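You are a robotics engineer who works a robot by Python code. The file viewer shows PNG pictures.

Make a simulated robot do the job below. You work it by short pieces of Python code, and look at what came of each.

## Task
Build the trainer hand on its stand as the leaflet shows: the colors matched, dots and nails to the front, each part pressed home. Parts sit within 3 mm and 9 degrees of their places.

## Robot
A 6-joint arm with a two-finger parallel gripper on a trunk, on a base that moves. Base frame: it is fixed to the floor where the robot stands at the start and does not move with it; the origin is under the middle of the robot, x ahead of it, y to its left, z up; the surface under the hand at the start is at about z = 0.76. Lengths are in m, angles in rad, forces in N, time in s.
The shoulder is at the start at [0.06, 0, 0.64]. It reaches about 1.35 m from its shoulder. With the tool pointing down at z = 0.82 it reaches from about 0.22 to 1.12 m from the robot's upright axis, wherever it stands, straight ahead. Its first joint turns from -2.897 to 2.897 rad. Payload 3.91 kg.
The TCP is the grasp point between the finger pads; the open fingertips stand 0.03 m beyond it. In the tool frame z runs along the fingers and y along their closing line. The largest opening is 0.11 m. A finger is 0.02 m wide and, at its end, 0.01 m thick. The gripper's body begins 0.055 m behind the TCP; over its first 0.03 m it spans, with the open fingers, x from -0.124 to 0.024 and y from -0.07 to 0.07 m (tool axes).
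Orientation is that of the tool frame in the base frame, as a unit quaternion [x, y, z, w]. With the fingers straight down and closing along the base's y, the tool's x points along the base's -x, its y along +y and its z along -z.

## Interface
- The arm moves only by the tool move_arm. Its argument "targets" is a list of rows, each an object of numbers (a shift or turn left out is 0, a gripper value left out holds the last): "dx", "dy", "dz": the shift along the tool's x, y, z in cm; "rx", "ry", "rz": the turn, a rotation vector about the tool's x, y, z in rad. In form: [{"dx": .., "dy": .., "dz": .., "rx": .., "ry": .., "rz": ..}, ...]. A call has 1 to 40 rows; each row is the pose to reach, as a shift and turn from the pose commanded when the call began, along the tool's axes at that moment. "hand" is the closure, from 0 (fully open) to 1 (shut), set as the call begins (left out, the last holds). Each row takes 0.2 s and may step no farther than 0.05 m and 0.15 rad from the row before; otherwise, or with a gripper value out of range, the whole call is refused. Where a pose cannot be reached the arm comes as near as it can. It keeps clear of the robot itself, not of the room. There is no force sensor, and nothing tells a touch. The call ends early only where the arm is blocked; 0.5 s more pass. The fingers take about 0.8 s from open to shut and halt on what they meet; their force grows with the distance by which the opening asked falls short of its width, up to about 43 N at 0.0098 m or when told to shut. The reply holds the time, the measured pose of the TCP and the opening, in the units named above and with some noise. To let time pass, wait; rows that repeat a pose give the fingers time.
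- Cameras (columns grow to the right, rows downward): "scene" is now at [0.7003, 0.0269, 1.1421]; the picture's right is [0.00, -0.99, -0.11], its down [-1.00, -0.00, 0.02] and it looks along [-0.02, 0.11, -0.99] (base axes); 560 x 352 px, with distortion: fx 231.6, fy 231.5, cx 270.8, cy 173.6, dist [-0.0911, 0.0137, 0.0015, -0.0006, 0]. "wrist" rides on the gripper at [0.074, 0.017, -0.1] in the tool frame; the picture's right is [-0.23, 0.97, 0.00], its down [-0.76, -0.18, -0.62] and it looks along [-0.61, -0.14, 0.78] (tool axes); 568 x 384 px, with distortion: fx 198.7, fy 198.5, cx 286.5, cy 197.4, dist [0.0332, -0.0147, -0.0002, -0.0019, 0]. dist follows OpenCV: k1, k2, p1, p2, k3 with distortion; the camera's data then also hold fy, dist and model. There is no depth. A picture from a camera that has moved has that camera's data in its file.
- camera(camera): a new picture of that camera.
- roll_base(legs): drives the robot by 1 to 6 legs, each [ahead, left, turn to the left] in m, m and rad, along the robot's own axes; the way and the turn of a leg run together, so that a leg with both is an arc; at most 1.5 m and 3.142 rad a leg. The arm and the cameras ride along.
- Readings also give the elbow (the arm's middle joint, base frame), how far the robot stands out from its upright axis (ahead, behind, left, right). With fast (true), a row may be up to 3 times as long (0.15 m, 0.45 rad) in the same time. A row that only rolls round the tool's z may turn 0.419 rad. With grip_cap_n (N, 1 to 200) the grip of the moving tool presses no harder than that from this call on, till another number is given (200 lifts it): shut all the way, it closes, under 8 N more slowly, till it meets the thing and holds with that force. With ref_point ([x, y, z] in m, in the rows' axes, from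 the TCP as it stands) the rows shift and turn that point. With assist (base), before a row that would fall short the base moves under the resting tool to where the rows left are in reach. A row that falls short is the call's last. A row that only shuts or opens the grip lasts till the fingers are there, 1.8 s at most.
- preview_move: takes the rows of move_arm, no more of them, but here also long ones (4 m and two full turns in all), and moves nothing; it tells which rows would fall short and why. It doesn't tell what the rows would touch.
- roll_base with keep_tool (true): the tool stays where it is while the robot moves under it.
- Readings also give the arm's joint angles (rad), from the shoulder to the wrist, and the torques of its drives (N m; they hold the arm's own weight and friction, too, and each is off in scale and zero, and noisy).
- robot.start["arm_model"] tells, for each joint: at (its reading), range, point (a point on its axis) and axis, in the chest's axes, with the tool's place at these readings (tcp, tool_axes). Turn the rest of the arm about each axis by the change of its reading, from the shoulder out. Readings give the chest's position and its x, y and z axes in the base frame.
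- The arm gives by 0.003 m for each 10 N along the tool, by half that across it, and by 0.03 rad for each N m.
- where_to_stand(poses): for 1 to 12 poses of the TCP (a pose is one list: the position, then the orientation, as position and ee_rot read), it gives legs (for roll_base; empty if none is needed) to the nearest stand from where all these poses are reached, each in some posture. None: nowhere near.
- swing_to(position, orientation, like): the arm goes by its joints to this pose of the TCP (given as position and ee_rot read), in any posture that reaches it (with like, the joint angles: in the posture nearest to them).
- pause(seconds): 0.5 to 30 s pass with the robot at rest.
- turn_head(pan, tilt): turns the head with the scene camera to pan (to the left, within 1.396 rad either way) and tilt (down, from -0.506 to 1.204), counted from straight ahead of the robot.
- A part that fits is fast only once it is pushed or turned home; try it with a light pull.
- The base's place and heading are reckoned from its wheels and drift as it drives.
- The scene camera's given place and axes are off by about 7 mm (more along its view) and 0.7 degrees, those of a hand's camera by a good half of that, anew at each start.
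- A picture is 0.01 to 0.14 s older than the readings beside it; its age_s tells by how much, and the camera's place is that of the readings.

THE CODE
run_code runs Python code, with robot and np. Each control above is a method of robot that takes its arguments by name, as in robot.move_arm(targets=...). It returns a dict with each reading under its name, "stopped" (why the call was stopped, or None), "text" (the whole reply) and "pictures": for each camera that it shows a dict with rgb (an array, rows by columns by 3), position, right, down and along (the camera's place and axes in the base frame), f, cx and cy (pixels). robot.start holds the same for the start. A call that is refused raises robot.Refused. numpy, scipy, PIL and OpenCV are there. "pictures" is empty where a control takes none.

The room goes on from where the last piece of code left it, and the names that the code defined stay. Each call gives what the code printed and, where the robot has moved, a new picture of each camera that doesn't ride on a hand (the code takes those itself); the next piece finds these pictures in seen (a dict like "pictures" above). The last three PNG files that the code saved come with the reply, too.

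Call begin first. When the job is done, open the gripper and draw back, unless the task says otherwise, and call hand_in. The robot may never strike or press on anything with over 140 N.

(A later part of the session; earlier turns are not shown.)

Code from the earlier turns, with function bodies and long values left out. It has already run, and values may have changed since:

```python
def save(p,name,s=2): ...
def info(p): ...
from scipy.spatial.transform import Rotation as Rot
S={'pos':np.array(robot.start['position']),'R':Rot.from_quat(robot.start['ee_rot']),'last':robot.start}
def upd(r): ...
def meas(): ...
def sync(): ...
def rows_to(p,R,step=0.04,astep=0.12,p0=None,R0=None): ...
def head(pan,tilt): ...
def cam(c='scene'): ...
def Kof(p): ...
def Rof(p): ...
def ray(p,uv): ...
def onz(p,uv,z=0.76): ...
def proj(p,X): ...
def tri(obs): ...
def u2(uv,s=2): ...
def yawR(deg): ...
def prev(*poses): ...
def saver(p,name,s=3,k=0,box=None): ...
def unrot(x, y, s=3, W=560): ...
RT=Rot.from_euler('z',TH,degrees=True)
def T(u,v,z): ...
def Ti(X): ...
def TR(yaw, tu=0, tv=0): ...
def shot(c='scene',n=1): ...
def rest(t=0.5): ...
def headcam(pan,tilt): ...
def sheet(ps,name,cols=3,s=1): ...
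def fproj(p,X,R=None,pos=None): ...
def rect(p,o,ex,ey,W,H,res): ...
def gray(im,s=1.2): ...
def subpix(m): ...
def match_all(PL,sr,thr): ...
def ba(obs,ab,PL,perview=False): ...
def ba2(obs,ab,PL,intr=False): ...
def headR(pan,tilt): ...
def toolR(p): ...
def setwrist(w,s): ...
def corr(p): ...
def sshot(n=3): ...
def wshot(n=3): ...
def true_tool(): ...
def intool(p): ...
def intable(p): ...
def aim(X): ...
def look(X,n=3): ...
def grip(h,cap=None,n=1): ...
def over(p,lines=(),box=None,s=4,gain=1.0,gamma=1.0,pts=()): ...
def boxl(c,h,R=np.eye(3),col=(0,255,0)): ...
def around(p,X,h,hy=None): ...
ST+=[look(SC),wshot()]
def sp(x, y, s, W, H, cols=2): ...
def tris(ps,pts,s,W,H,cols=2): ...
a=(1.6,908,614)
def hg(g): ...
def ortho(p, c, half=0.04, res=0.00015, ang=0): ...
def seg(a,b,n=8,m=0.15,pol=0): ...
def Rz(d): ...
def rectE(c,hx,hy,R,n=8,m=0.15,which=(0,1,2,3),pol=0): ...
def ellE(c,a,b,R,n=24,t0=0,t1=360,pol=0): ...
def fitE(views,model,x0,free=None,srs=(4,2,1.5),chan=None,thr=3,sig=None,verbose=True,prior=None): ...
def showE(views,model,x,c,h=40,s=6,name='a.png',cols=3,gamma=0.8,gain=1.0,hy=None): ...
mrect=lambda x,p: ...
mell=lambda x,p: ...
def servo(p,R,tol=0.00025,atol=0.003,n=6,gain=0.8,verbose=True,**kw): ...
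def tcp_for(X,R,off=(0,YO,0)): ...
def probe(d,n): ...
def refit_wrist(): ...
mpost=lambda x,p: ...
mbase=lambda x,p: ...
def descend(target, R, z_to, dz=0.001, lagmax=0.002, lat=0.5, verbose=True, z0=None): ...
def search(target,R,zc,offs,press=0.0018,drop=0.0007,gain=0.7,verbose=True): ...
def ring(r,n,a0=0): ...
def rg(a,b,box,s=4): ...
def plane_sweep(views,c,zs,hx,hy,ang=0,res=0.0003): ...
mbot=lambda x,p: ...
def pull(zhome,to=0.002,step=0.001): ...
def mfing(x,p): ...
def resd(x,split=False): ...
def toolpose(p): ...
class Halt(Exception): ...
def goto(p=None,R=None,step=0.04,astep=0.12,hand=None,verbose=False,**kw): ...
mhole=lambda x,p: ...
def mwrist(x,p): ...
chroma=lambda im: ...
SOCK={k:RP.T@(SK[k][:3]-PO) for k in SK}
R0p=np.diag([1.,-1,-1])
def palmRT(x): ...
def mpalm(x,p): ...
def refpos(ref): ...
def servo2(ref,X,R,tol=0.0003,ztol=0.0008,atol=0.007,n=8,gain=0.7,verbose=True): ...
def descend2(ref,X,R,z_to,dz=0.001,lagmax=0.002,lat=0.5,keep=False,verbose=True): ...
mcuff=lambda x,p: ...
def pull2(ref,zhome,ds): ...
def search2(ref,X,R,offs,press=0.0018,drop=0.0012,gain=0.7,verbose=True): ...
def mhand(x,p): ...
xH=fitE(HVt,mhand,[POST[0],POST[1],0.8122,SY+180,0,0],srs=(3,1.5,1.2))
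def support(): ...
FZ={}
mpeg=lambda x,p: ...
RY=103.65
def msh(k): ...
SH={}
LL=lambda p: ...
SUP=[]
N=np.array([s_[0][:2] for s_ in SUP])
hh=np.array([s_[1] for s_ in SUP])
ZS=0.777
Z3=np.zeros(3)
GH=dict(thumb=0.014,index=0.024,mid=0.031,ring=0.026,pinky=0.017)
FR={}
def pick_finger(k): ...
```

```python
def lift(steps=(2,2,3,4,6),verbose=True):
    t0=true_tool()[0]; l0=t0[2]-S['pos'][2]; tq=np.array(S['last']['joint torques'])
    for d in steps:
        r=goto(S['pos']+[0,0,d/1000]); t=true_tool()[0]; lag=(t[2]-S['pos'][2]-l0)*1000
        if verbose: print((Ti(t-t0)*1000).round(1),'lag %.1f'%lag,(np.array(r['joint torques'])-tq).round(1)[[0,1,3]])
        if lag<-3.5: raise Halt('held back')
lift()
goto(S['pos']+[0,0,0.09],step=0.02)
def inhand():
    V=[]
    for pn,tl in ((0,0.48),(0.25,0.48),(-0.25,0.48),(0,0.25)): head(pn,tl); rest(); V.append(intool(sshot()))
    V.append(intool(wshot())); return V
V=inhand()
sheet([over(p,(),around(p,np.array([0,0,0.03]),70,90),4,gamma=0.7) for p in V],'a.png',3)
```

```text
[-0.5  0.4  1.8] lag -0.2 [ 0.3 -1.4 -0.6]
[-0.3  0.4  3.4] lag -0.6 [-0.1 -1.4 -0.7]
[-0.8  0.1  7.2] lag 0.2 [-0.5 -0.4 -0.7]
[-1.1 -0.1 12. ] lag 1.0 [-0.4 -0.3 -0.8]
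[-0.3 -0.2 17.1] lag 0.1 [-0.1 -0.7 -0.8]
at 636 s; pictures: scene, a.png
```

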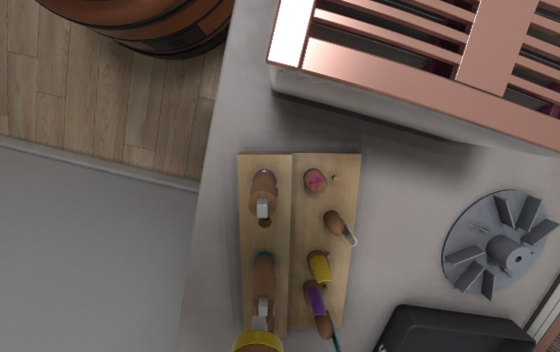

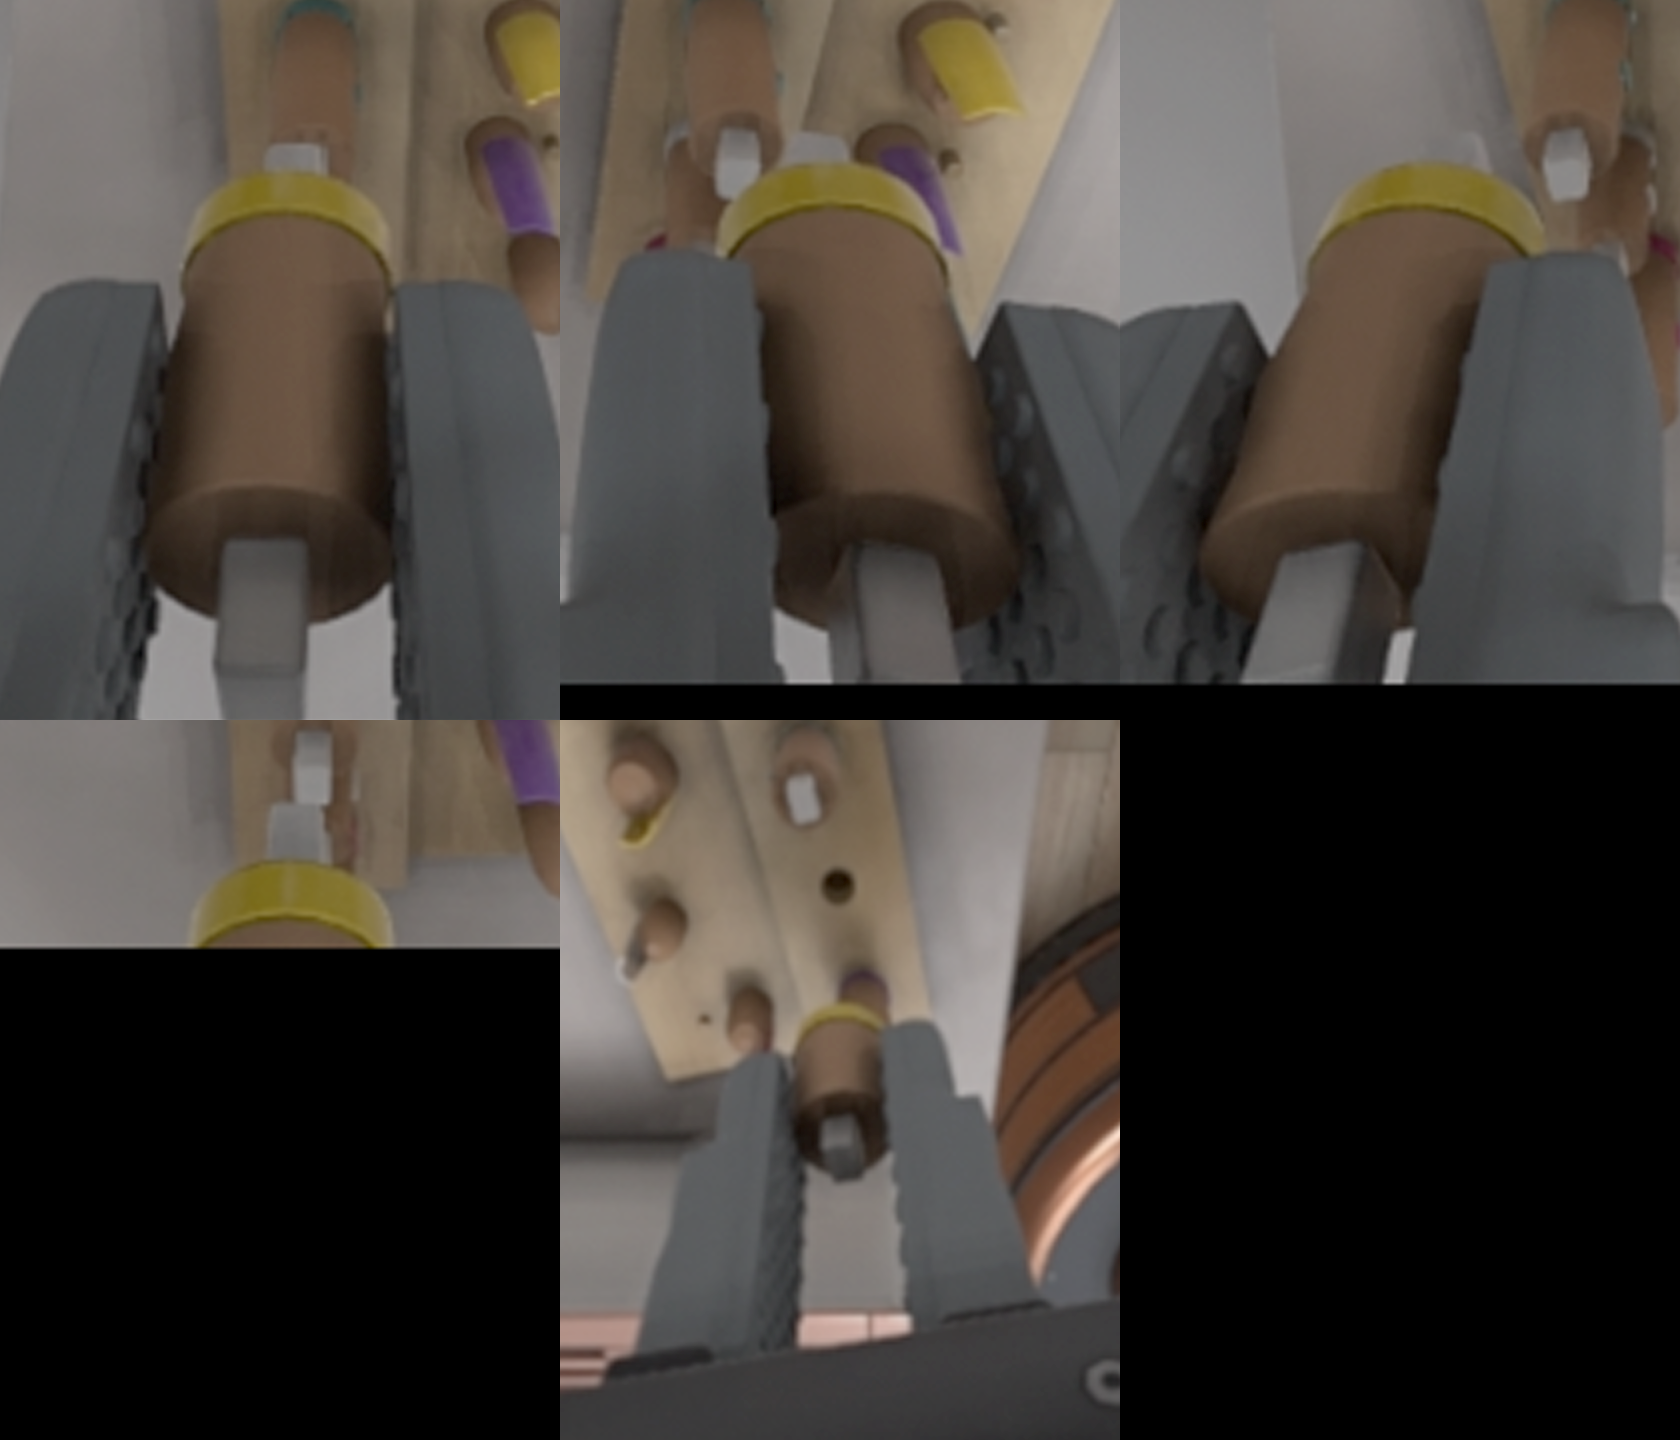

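```python
BL={k:SH[k][2]-ZS for k in SH}
def finRT(x): return x[:3],Rot.from_rotvec(x[3:6]).as_matrix()@R0p
def mfin(k):
    def m(x,p):
        o,R=finRT(x); rr,hr,lp=x[6:9]; v=R.T@(p['position']-o); az=np.degrees(np.arctan2(v[1],v[0])); E=[]; W=lambda *q:o+R@np.array(q)
        sc=p['cam']=='scene'; side=sc and abs(p['head'][0])>0.1; w=40 if side else 60
        c=(az+180)/2 if az>0 else (az-180)/2
        if not sc: c=az; w=45
        E+=ellE(W(0,0,0),rr,rr,R,14,c-w,c+w)+ellE(W(0,0,hr),rr,rr,R,14,c-w,c+w)
        rs=SH[k][3]
        E+=ellE(W(0,0,BL[k]),rs,rs,R,14,c-w,c+w)
        if sc and not side: E+=ellE(W(0,0,BL[k]),rs,rs,R,6,35,70)+ellE(W(0,0,BL[k]),rs,rs,R,6,-70,-35)
        px,py=0.0039,0.0027; zt=BL[k]+0.009
        if sc:
            E+=[seg(W(-px,-py,-lp),W(-px,py,-lp),6,0.2)]
            if not side:
                E+=[seg(W(-px,s_*py,-lp+0.0005),W(-px,s_*py,-lp+0.003),3,0) for s_ in(1,-1)]
                E+=[seg(W(-px,s_*py,BL[k]+0.001),W(-px,s_*py,zt-0.001),5,0) for s_ in(1,-1)]
        return E
    return m
k='thumb'; Rk=FR[k]['R']; foot=FR[k]['top']-Rk[:,2]*(FZ[k][2]-ZS)
x0=np.r_[foot,Rot.from_matrix(Rk@R0p).as_rotvec(),0.0098,0.0045,0.011]; print(x0)
xf=fitE(V,mfin(k),x0,free=(6,7,8),srs=(5,3))
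xf=fitE(V,mfin(k),xf,free=(0,1,2,3,4,6,7,8),srs=(2,1.5,1.2))
showE(V,mfin(k),xf,np.array([0,0,0.03]),70,4,hy=90,gamma=0.7)
```

```text
[-0.0003 -0.0001  0.044   0.0012  0.0037  0.0041  0.0098  0.0045  0.011 ]
fit [-0.00031, -0.00012, 0.044, 0.00124, 0.0037, 0.00408, 0.00929, 0.00573, 0.01145] 
  sd [3e-05, 4e-05, 5e-05] 
  n [70, 46, 41, 36, 40] med [0.36, 0.33, 0.15, 0.21, 1.0]
fit [0.0002, -0.00011, 0.04394, 0.00345, 0.01451, 0.00408, 0.0097, 0.00577, 0.01224] 
  sd [7e-05, 5e-05, 5e-05, 0.00225, 0.00247, 5e-05, 5e-05, 0.00013] 
  n [61, 33, 34, 35, 40] med [0.19, 0.21, 0.1, 0.22, 0.2]
at 636 s; pictures: a.png
```

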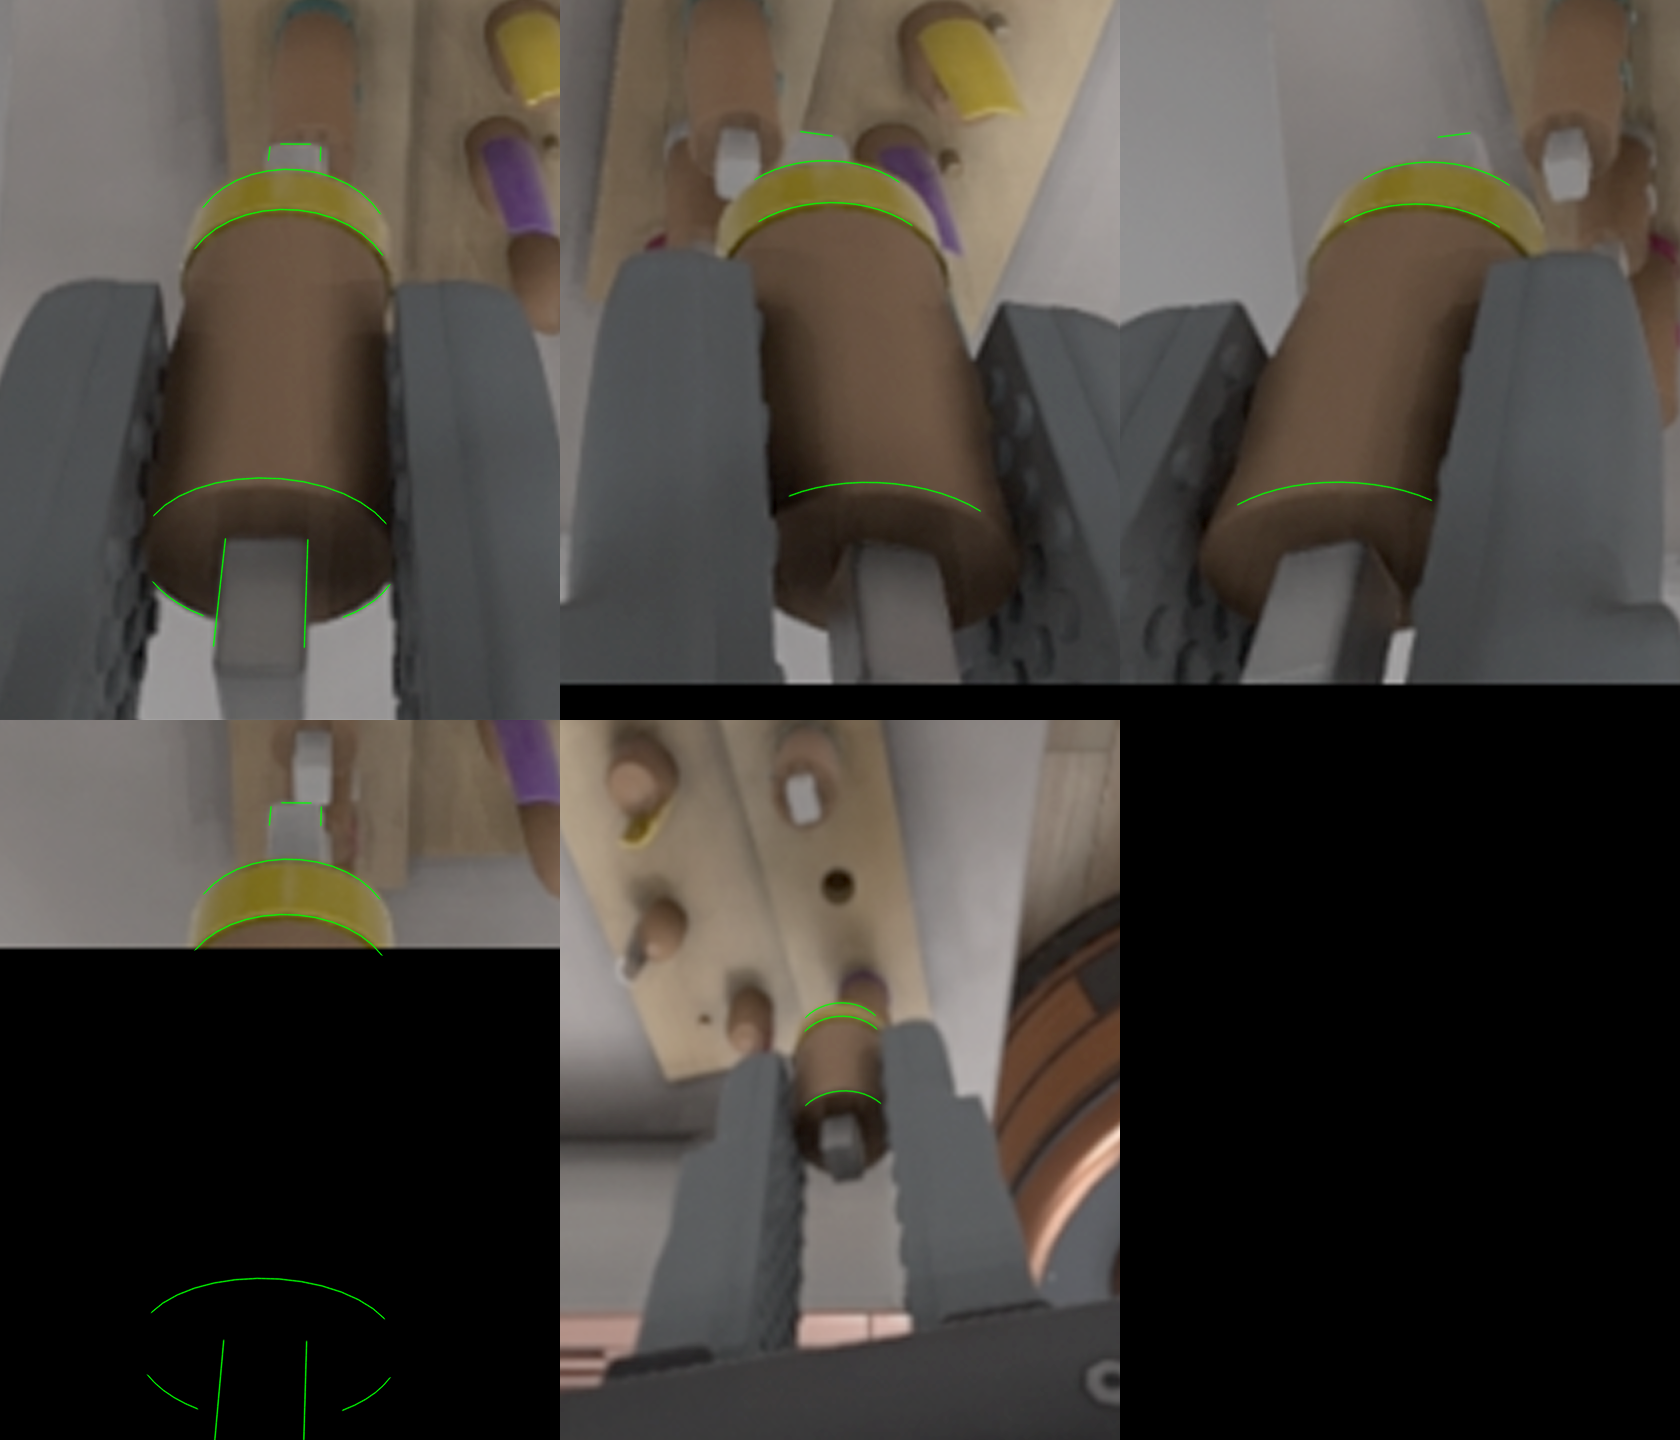

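```python
LP=0.012
def handRT(x): return x[:3],Rz(x[3])@Rot.from_rotvec([x[4],x[5],0]).as_matrix()
def sock(k): o,R=handRT(xH); return o+R@SOCK[k]
def to_stand(v=0.06):
    head(0,0.48)
    p=Ti(S['pos']); goto(T(p[0],p[1],1.02)); goto(T(0.62,-0.32,1.11),TR(5)); goto(T(0.84,0.0,1.11),TR(xH[3]-180)); goto(T(0.925,v,1.10))
def to_rack(yaw=RY):
    p=Ti(S['pos']); goto(T(p[0],p[1],max(p[2],1.10)),step=0.02); goto(T(0.84,0.0,1.11)); goto(T(0.62,-0.32,1.11),TR(5)); goto(T(0.50,-0.52,1.02),TR(yaw))
FR[k]['foot']=(x0[:3]+xf[:3])/2
to_stand(0.10)
sk=sock('thumb'); print(sk)
goto(T(sk[0],sk[1],1.04),step=0.015); A=wshot()
goto(T(sk[0],sk[1],sk[2]+0.056+0.03),step=0.01,verbose=True); rest(); B=wshot(); C=sshot()
sheet([over(p,(),None,1.5) for p in (A,B,C)],'a.png',2)
```

```text
[0.9316 0.119  0.8619]
at [0.9306 0.1227 0.9489] err mm [-2.1  3.1  1. ] ang [-0.003  0.005  0.004] gap 0.0168 q [-0.464, 0.511, 0.0, 1.096, -0.002, 1.531, 1.876]
at 652 s; pictures: scene, a.png
```

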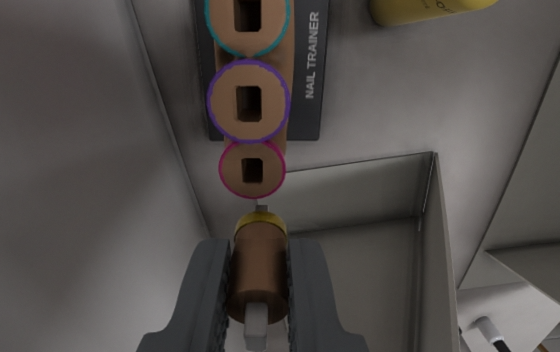

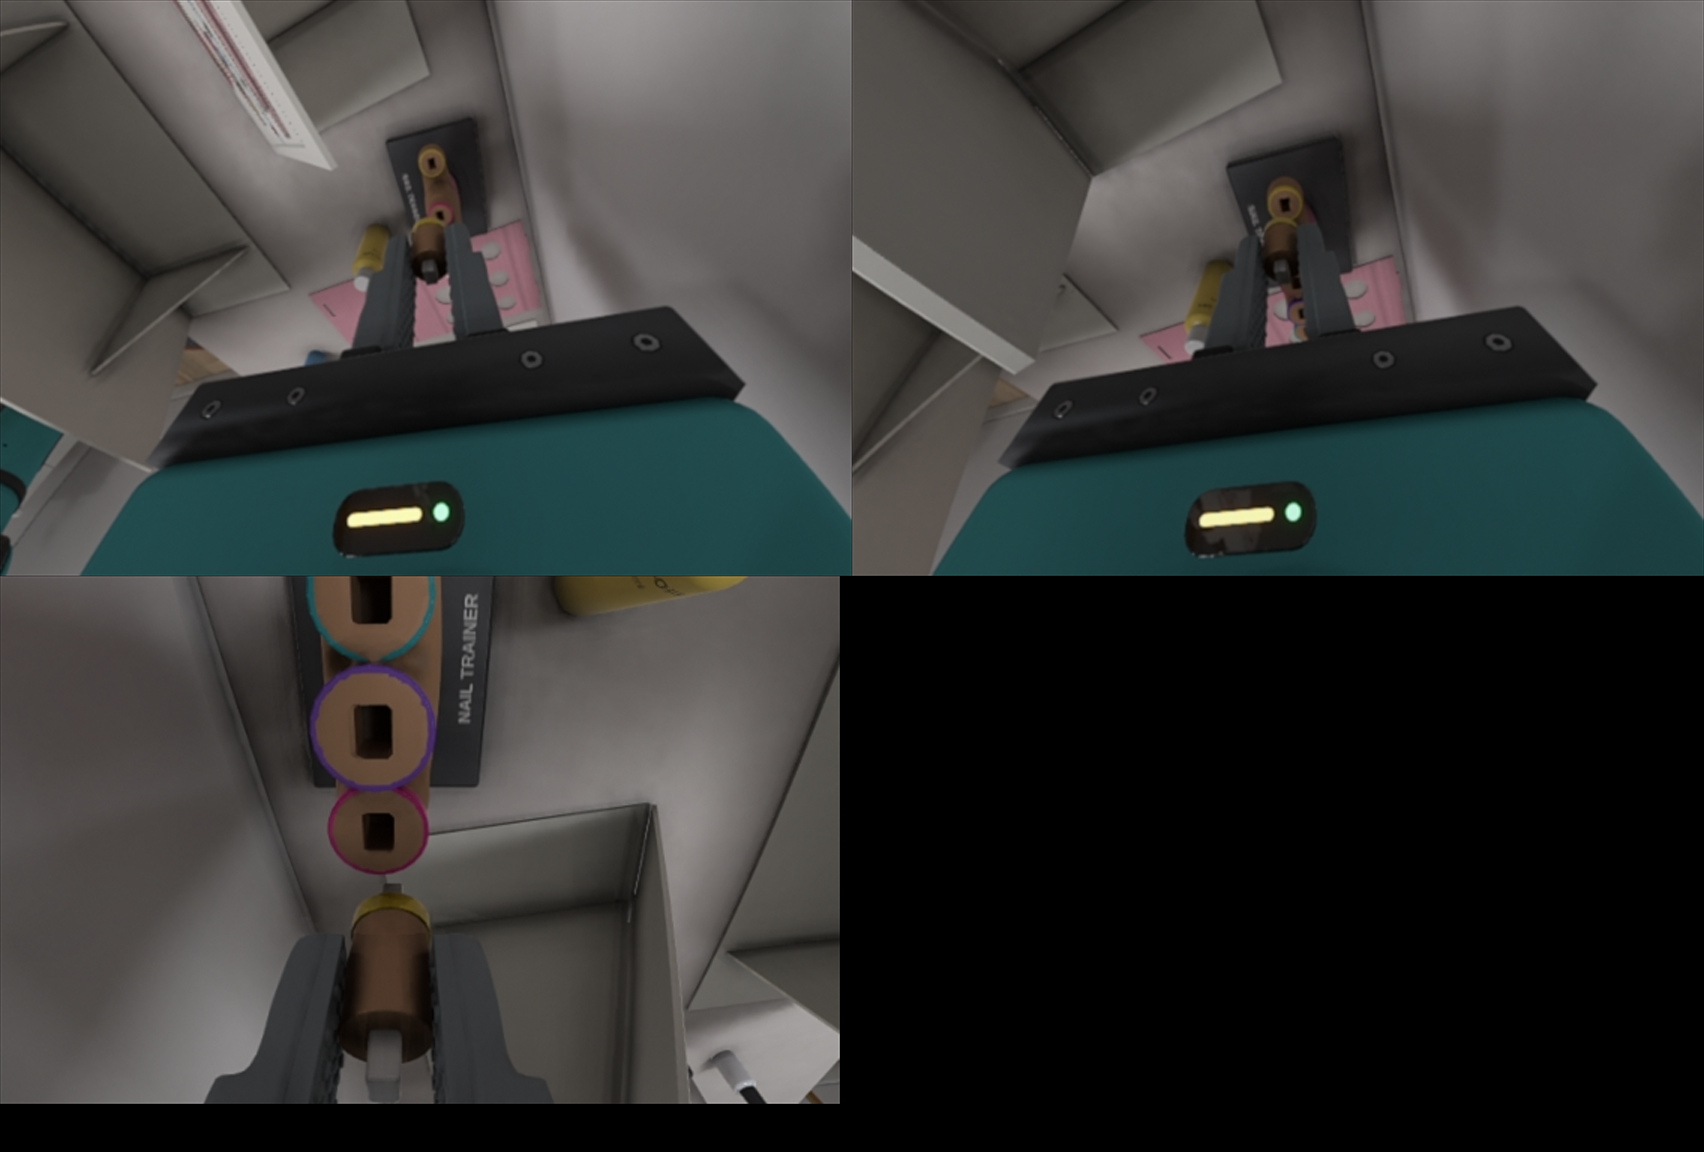

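```python
def msock(ks): 
    def m(x,p):
        o,R=handRT(x); return [e for k in ks for e in rectE(o+R@SOCK[k],0.00425,0.00303,R,n=6,m=0.2)]
    return m
x_=fitE([intable(C)],msock(['index','mid','ring']),xH,free=(0,1,3),srs=(3,1.5)); o1,R1=handRT(x_); print('thumb by scene',(o1+R1@SOCK['thumb']-sk)*1000)
x_=fitE([intable(B)],msock(['thumb']),xH,free=(0,1),srs=(2,1.5)); print('thumb by wrist',(x_-xH)[:2]*1000)
xf2=fitE([intool(C),intool(B)],mfin(k),xf,free=(0,1,2),srs=(2,1.5)); print((xf2-xf)[:3]*1000)
def insert(ref,Xt,Rw,depth,first=0.004):
    X=T(*Xt)
    servo2(ref,X+[0,0,0.008],Rw,tol=0.0007,n=4)
    servo2(ref,X+[0,0,0.002],Rw,tol=0.0003,n=8)
    r=descend2(ref,X,Rw,X[2]-first,lagmax=0.0018)
    return r,X
Rk=FR[k]['R']; ref=FR[k]['foot']-Rk[:,2]*LP
Rw=Rot.from_matrix(RT.as_matrix()@handRT(xH)[1]@Rk.T)
r_,X=insert(ref,sk,Rw,LP); print(r_)
```

```text
fit [0.92307, 0.06199, 0.81252, 81.44314, 0.00084, 0.00014] 
  sd [2e-05, 3e-05, 0.10202] 
  n [64] med [0.22]
thumb by scene [ 0.079  -0.0531  0.    ]
fit [0.92353, 0.06203, 0.81252, 81.52746, 0.00084, 0.00014] 
  sd [0.00013, 0.00013] 
  n [24] med [0.11]
thumb by wrist [0.4508 0.0012]
fit [0.00011, -0.00018, 0.04413, 0.00345, 0.01451, 0.00408, 0.0097, 0.00577, 0.01224] 
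  sd [5e-05, 4e-05, 4e-05] 
  n [60, 37] med [0.24, 0.16]
[-0.0953 -0.0657  0.1826]
  servo err [ 0.11 -0.37  0.03] [-1.9 -1.9  1. ] 3
  servo err [-0.12 -0.08  0.54] [-1.9 -1.9  1. ] 6
dz 0.7 lag 0.2 xy [ 1.25 -0.27] rot [ 2.   2.1 -1.1] dtq [ 0.4  0.1 -0.3  0.1 -0. ] 0.0168
dz -0.1 lag 0.4 xy [ 0.4  -0.41] rot [ 2.   1.7 -1.1] dtq [ 0.2 -0.1  0.2  0.  -0.1] 0.0168
dz -1.8 lag -0.3 xy [-0.07 -0.01] rot [ 5.5 -0.  -0.7] dtq [ 2.6  1.2  0.1 -0.5  0.2] 0.0168
dz -1.9 lag 0.6 xy [ 0.14 -0.03] rot [ 6.7  2.1 -0.9] dtq [ 1.4  0.5  1.1 -0.6  0. ] 0.0168
dz -3.7 lag -0.2 xy [0.25 0.02] rot [ 5.1  1.6 -1. ] dtq [ 1.5  0.9  0.7 -0.5  0.1] 0.0168
done
at 665 s; pictures: scene
```

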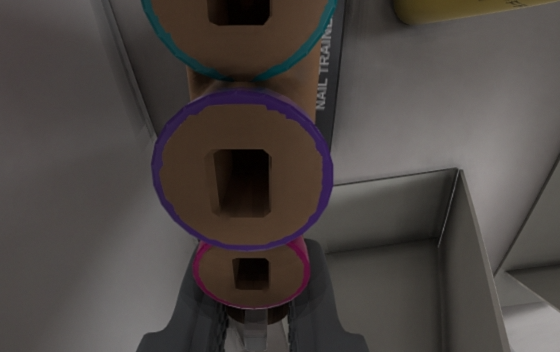

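```python
def seat(ref,X,Rw,depth,rot0,press=0.010,dz=0.0012,verbose=True):
    t,Rt=refpos(ref)
    for i in range(40):
        lag=t[2]-S['pos'][2]-S['lag0']
        if lag>press: break
        w=Ti((Rt*Rw.inv()).as_rotvec())*1000-np.array(rot0)
        d=np.clip(np.array([-w[1],w[0]])*0.08,-0.4,0.4)/1000*(np.abs([w[1],w[0]])>1.2)
        if lag>0.003: d*=0
        r=goto(S['pos']+T(d[0],d[1],-(dz if lag<0.003 else 0.002))); t,Rt=refpos(ref); lag=t[2]-S['pos'][2]-S['lag0']
        if verbose: print('dz %.1f lag %.1f'%((t[2]-X[2])*1000,lag*1000),'xy',(Ti(t-X)[:2]*1000).round(2),'rot',(Ti((Rt*Rw.inv()).as_rotvec())*1000-rot0).round(1),'dtq',(np.array(r['joint torques'])-S['tq0']).round(1)[[0,1,3,4,5]],r['finger_gap'])
        if t[2]<X[2]-depth-0.003: print('too deep: slipping?'); break
        if lag>0.004 and t[2]>X[2]-depth+0.004: print('stuck high'); break
    return t[2]
zh=seat(ref,X,Rw,LP,[2.0,2.0,-1.1])
pull2(ref,zh,[-3,-1,0,1,2])
```

```text
dz -4.3 lag 0.4 xy [-0.09 -0.05] rot [ 5.  -3.4  0.2] dtq [ 1.6  1.2  0.8 -0.7  0.4] 0.0168
dz -6.2 lag -0.2 xy [0.05 0.05] rot [ 2.7 -0.3  0. ] dtq [ 1.4  0.9  0.8 -0.5 -0. ] 0.0168
dz -6.3 lag 0.9 xy [0.07 0.02] rot [ 2.5 -0.4  0.1] dtq [ 1.4  1.   0.9 -0.4 -0. ] 0.0168
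dz -8.3 lag 0.0 xy [0.17 0.04] rot [ 1.9 -0.2  0. ] dtq [ 1.2  0.3  0.7 -0.3 -0.1] 0.0168
dz -9.1 lag 0.4 xy [0.4  0.31] rot [-0.1  0.1 -0.1] dtq [-0.2  0.1 -0.1 -0.  -0.1] 0.0168
dz -10.5 lag 0.2 xy [0.   0.06] rot [ 0.4 -0.2  0.1] dtq [ 0.8 -0.2  0.4 -0.  -0.1] 0.0168
dz -11.2 lag 0.7 xy [0.14 0.24] rot [ 1.3 -5.1  0.2] dtq [ 0.2  2.4  2.7 -0.2  1.1] 0.0168
dz -11.2 lag 2.0 xy [0.23 0.28] rot [ 0.4 -3.  -0.1] dtq [-0.7  2.7  2.2  0.1 -0. ] 0.0168
dz -11.1 lag 3.2 xy [0.19 0.32] rot [-0.2 -2.2 -0.2] dtq [-0.9  4.7  2.5  0.  -0.1] 0.0168
dz -11.2 lag 5.2 xy [0.21 0.34] rot [ 0.7 -4.   0.1] dtq [ 0.6 10.5  6.5 -0.1  0.1] 0.0168
dz -11.2 lag 7.1 xy [0.28 0.32] rot [ 0.9 -3.8  0.2] dtq [ 0.9 12.1  8.1 -0.   0. ] 0.0168
dz -11.2 lag 9.1 xy [0.21 0.3 ] rot [ 1.3 -4.4  0.2] dtq [ 1.1 16.  10.2 -0.3  0.2] 0.0168
dz -11.2 lag 11.2 xy [0.26 0.33] rot [ 1.7 -5.2  0.4] dtq [ 1.2 19.  12.9 -0.4  0.2] 0.0168
pull -3.0 rise -0.05 [1.1 6.1 3.8]
pull -1.0 rise -0.06 [1.2 2.6 1.3]
pull 0.0 rise 0.05 [1.3 2.  1.4]
pull 1.0 rise 0.04 [1.4 1.5 0.2]
pull 2.0 rise 0.04 [ 1.6 -1.2 -1.1]
at 674 s; pictures: scene
```

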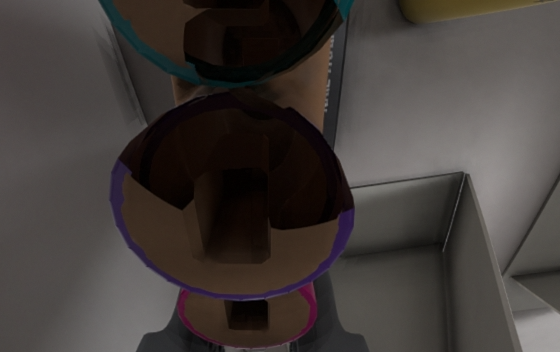

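```python
pull2(ref,zh,[3,4])
```

```text
pull 3.0 rise 0.05 [ 1.2 -3.3 -2.6]
pull 4.0 rise 0.02 [ 1.6 -6.  -4.6]
at 675 s; pictures: scene
```

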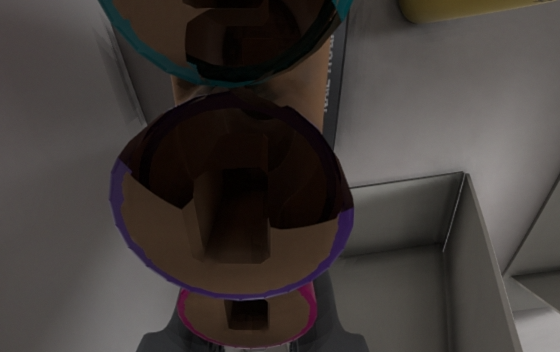

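```python
pull2(ref,zh,[0])
grip(hg(0.032),n=3)
goto(S['pos']+[0,0,0.055],step=0.012); rest()
TP={}
def check_finger(k,pans=((0,0.48),(0.3,0.48),(-0.3,0.48))):
    V=[]
    for pn,tl in pans: head(pn,tl); rest(); V.append(intable(sshot()))
    V.append(intable(wshot())); head(0,0.48)
    o,R=handRT(xH); top=o+R@(SOCK[k]+[0,0,FZ[k][2]-0.7765])
    x=fitE(V,mpeg,[*top,xH[3],0.0039,0.0027],free=(0,1,2,3),srs=(3,1.5,1.2)); print('off',((x[:3]-top)*1000).round(2),x[3]-xH[3]); TP[k]=x
    showE(V,mpeg,x,x[:3]-np.array([0,0,0.015]),55,4,cols=4,hy=70,gamma=0.7); return V
V=check_finger('thumb')
```

```text
pull 0.0 rise 0.64 [0.5 0.7 0.3]
gap 0.0319 None
fit [0.93206, 0.11918, 0.903, 80.75967, 0.0039, 0.0027] 
  sd [4e-05, 6e-05, 7e-05, 1.12221] 
  n [24, 22, 22, 20] med [0.29, 0.15, 0.15, 0.2]
off [0.41 0.14 0.26] -0.7677940001808423
at 685 s; pictures: scene, a.png
```

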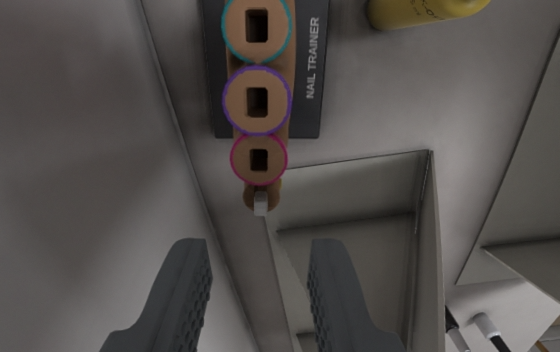

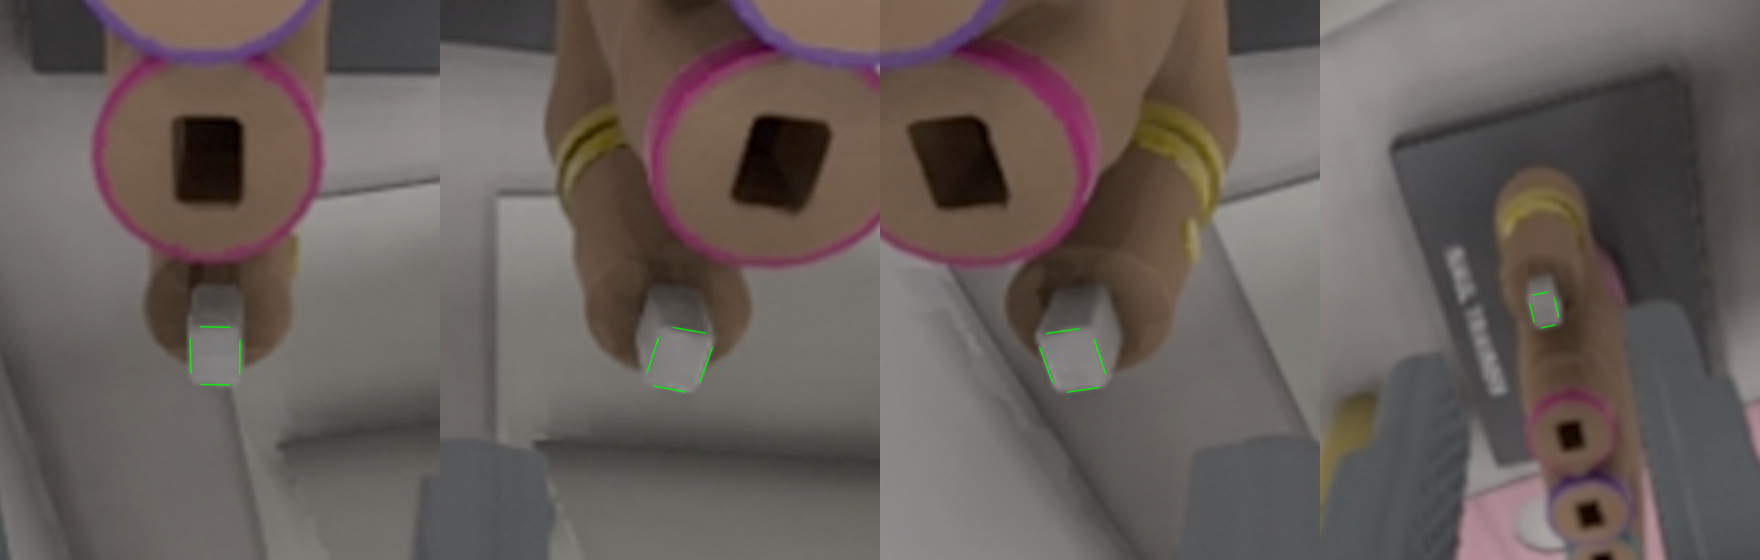

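```python
Rh=TR(xH[3]-180); zt=sk[2]+GH['thumb']+0.03
goto(S['pos']+[0,0,zt-true_tool()[0][2]],step=0.012); rest()
servo2(Z3,T(TP['thumb'][0]-0.0002,TP['thumb'][1],zt),Rh,tol=0.0004,n=6)
grip(1,cap=30); rest()
t,Rt=true_tool(); S['lag0']=t[2]-S['pos'][2]; S['tq0']=np.array(S['last']['joint torques'])
pull2(Z3,t[2],[-1,-2,-3,-4,-6,-8,-11,-4,-1])
```

```text
servo err [-0.06 -0.39 -0.58] [ 3.9  5.2 -3.1] 2
gap 0.017 None
pull -1.0 rise -0.03 [2.1 2.  1.7]
pull -2.0 rise -0.08 [1.  3.3 2.3]
pull -3.0 rise -0.09 [0.4 4.9 3.9]
pull -4.0 rise -0.07 [2.  6.2 5.3]
pull -6.0 rise -0.02 [ 1.  10.5  7.3]
pull -8.0 rise -0.10 [ 1.9 13.7 10.5]
pull -11.0 rise -0.14 [ 0.1 19.6 13.6]
pull -4.0 rise -0.12 [-0.1  8.8  6.1]
pull -1.0 rise -0.04 [-0.6  2.8  3.3]
at 696 s; pictures: scene
```

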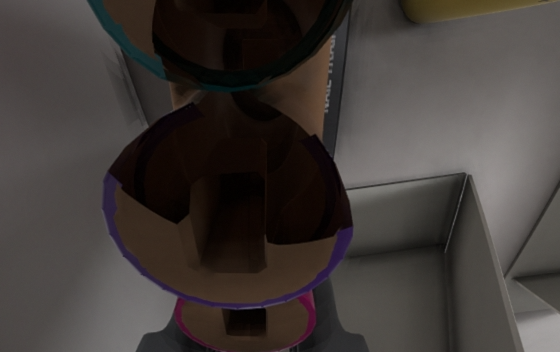

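```python
grip(hg(0.032),n=3)
goto(S['pos']+[0,0,0.055],step=0.012)
to_rack()
ZS=0.7767
def regauge(k):
    c=FZ[k]; goto(T(c[0]+0.006,c[1]-0.025,max(0.90,c[2]+0.07)),TR(RY),hand=hg(0.031)); V=[]
    for pn in (0,0.3,-0.3): head(pn,0.4); rest(); V.append(intable(sshot()))
    x=fitE(V,mpeg,c,free=(0,1,3),srs=(3,1.5,1.2),verbose=False); print('moved',((x-c)[:2]*1000).round(2),x[3])
    if np.linalg.norm((x-c)[:2])>0.0005: raise Halt('finger moved')
def fetch(k):
    regauge(k); pick_finger(k); lift(verbose=False); goto(S['pos']+[0,0,0.09],step=0.02)
    V=inhand(); Rk=FR[k]['R']; foot=FR[k]['top']-Rk[:,2]*(FZ[k][2]-ZS)
    x0=np.r_[foot,Rot.from_matrix(Rk@R0p).as_rotvec(),SH[k][3]+0.0008,0.0057,0.012]; print(x0)
    x=fitE(V,mfin(k),x0,free=(6,),srs=(3,2),verbose=False)
    x=fitE(V,mfin(k),x,free=(0,1,2,3,4,6),srs=(2,1.5,1.2)); FR[k]['x0']=x0; FR[k]['x']=x; FR[k]['foot']=(x0[:3]+x[:3])/2
    showE(V,mfin(k),x,np.array([0,0,0.035]),60,3.5,hy=100,gamma=0.7,cols=4,name='b.png')
k='index'; fetch(k)
```

```text
gap 0.0319 None
moved [0.04 0.02] 105.20637480078226
  servo err [0.08 0.58 0.47] [-2.5  1.6  2.7] 2
  servo err [0.18 0.24 0.25] [-2.5  1.6  2.7] 7
gap 0.015 None
dtq [ 0.23 -0.19  0.14 -0.06  0.03  0.   -0.01]
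top in tool [-0.0005 -0.0001 -0.0007]
[-0.0007 -0.0001  0.054  -0.0012 -0.0025 -0.0026  0.0087  0.0057  0.012 ]
fit [0.00015, -7e-05, 0.05226, -0.00603, 0.07847, -0.00264, 0.00904, 0.0057, 0.012] 
  sd [7e-05, 4e-05, 5e-05, 0.00109, 0.00281, 5e-05] 
  n [54, 29, 27, 32, 27] med [0.26, 0.12, 0.12, 0.16, 0.27]
at 744 s; pictures: scene, a.png, b.png
```

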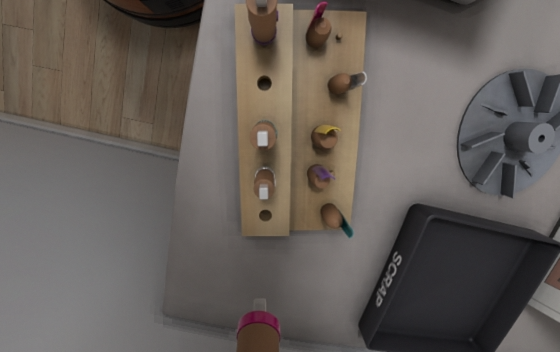

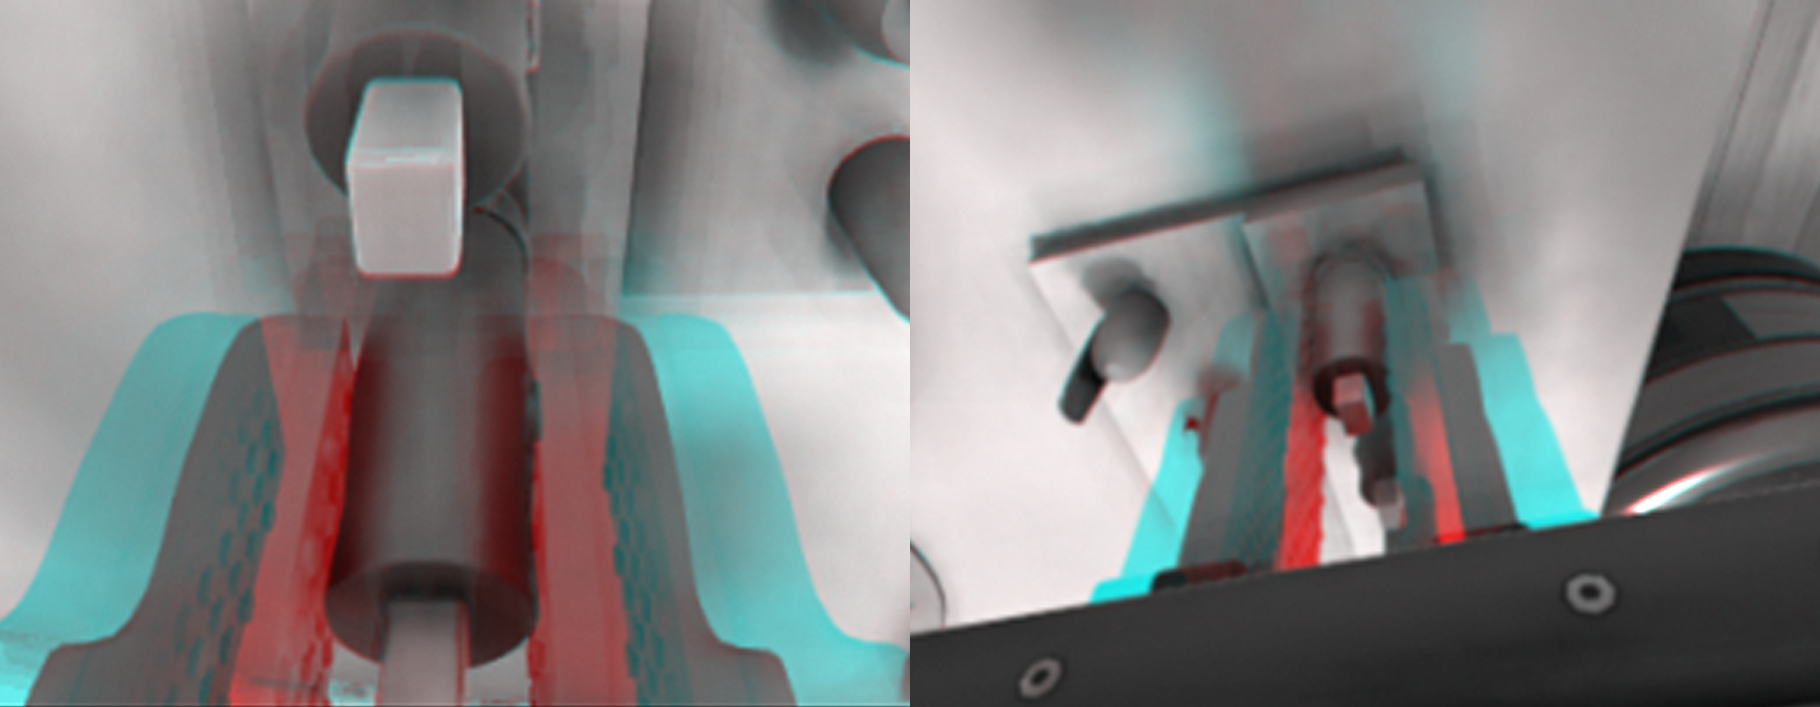

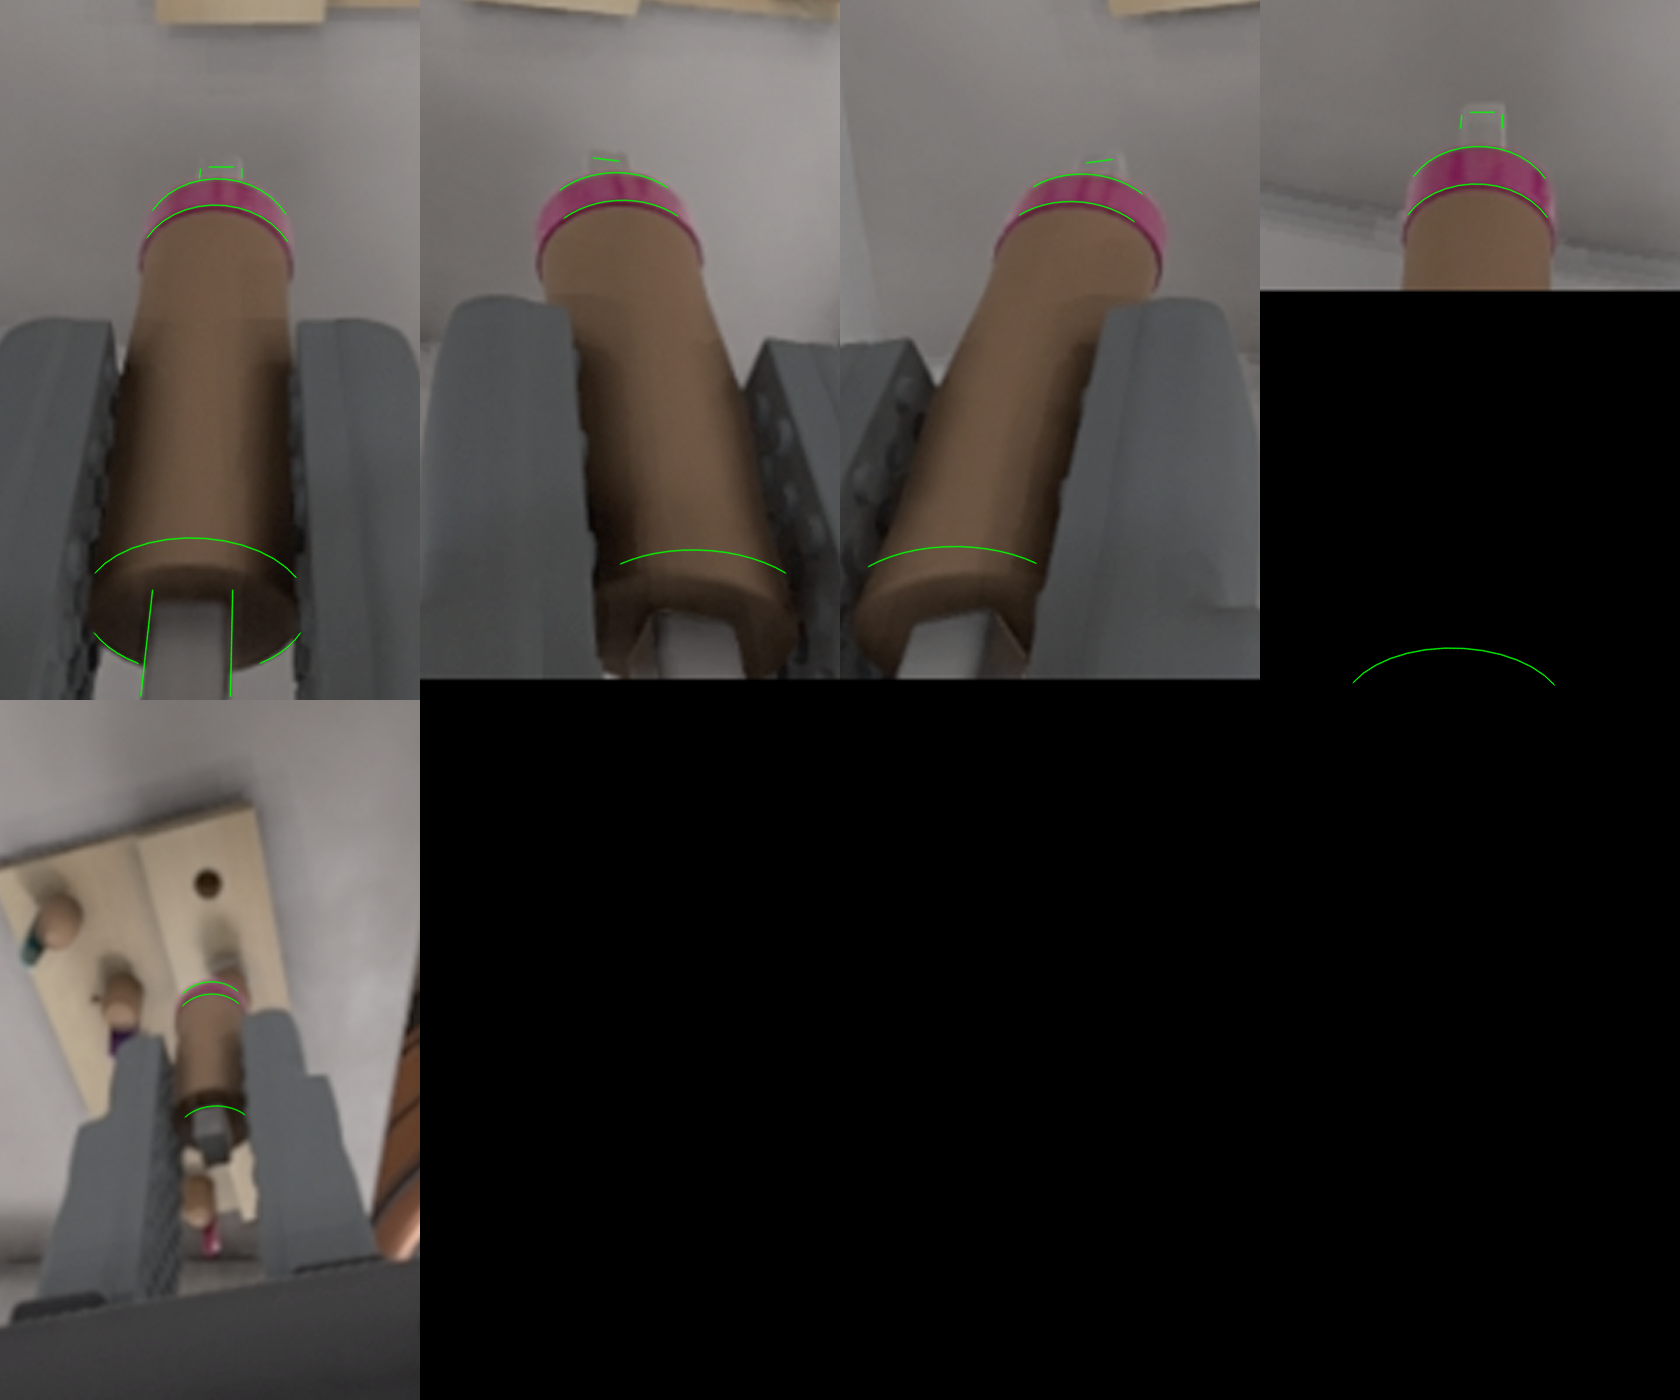

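```python
def mfin(k):
    def m(x,p):
        o,R=finRT(x); rr,hr,lp=x[6:9]; v=R.T@(p['position']-o); az=np.degrees(np.arctan2(v[1],v[0])); E=[]; W=lambda *q:o+R@np.array(q)
        sc=p['cam']=='scene'; side=sc and abs(p['head'][0])>0.1; w=55 if side else 75
        c=(az+180)/2 if az>0 else (az-180)/2
        if not sc: c=az; w=55
        E+=ellE(W(0,0,0),rr,rr,R,20,c-w,c+w)
        rs=SH[k][3]
        if sc and not side: E+=ellE(W(0,0,BL[k]),rs,rs,R,6,35,70)+ellE(W(0,0,BL[k]),rs,rs,R,6,-70,-35)
        px,py=0.0039,0.0027
        if sc:
            E+=[seg(W(-px,-py,-lp),W(-px,py,-lp),6,0.2)]
            if not side: E+=[seg(W(-px,s_*py,-lp+0.0005),W(-px,s_*py,-lp+0.003),3,0) for s_ in(1,-1)]
        return E
    return m
def fit_inhand(k,V):
    x0=FR[k]['x0']; print(x0)
    x=fitE(V,mfin(k),x0,free=(6,),srs=(3,2),verbose=False)
    x=fitE(V,mfin(k),x,free=(0,1,6),srs=(2,1.5,1.2),thr=1.5); FR[k]['x']=x; FR[k]['foot']=(x0[:3]+x[:3])/2
    showE(V,mfin(k),x,np.array([0,0,0.035]),60,3.5,hy=100,gamma=0.7,cols=5,name='b.png')
    if np.linalg.norm(x[:2]-x0[:2])>0.001: raise Halt('in-hand mismatch')
BL={k:SH[k][2]-ZS for k in SH}
V=inhand(); fit_inhand(k,V)
```

```text
[-0.0007 -0.0001  0.054  -0.0012 -0.0025 -0.0026  0.0087  0.0057  0.012 ]
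fit [0.00065, -0.00012, 0.05404, -0.00119, -0.00252, -0.00264, 0.00866, 0.0057, 0.012] 
  sd [5e-05, 4e-05, 5e-05] 
  n [37, 26, 24, 32, 11] med [0.14, 0.32, 0.64, 0.2, 0.17]
Traceback (most recent call last):
  File "code84", line 23, in <module>
    V=inhand(); fit_inhand(k,V)
                ~~~~~~~~~~^^^^^
  File "code84", line 21, in fit_inhand
    if np.linalg.norm(x[:2]-x0[:2])>0.001: raise Halt('in-hand mismatch')
                                           ^^^^^^^^^^^^^^^^^^^^^^^^^^^^^^
Halt: in-hand mismatch
at 751 s; pictures: scene
```

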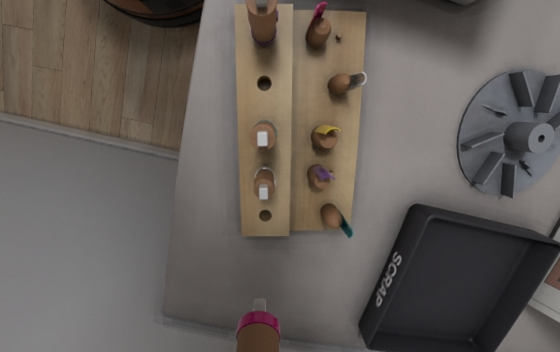

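```python
x0=FR[k]['x0'].copy(); x0[6]=0.0088
showE(V,mfin(k),x0,np.array([0,0,0.035]),45,4.2,hy=100,gamma=0.7,cols=5,name='b.png')
B=FR[k]['B']
sheet([rg(B[0],V[0],(190,150,330,352),5),rg(B[1],V[4],(220,100,360,242),6)],'a.png',2)
```

```text
at 751 s; pictures: b.png, a.png
```

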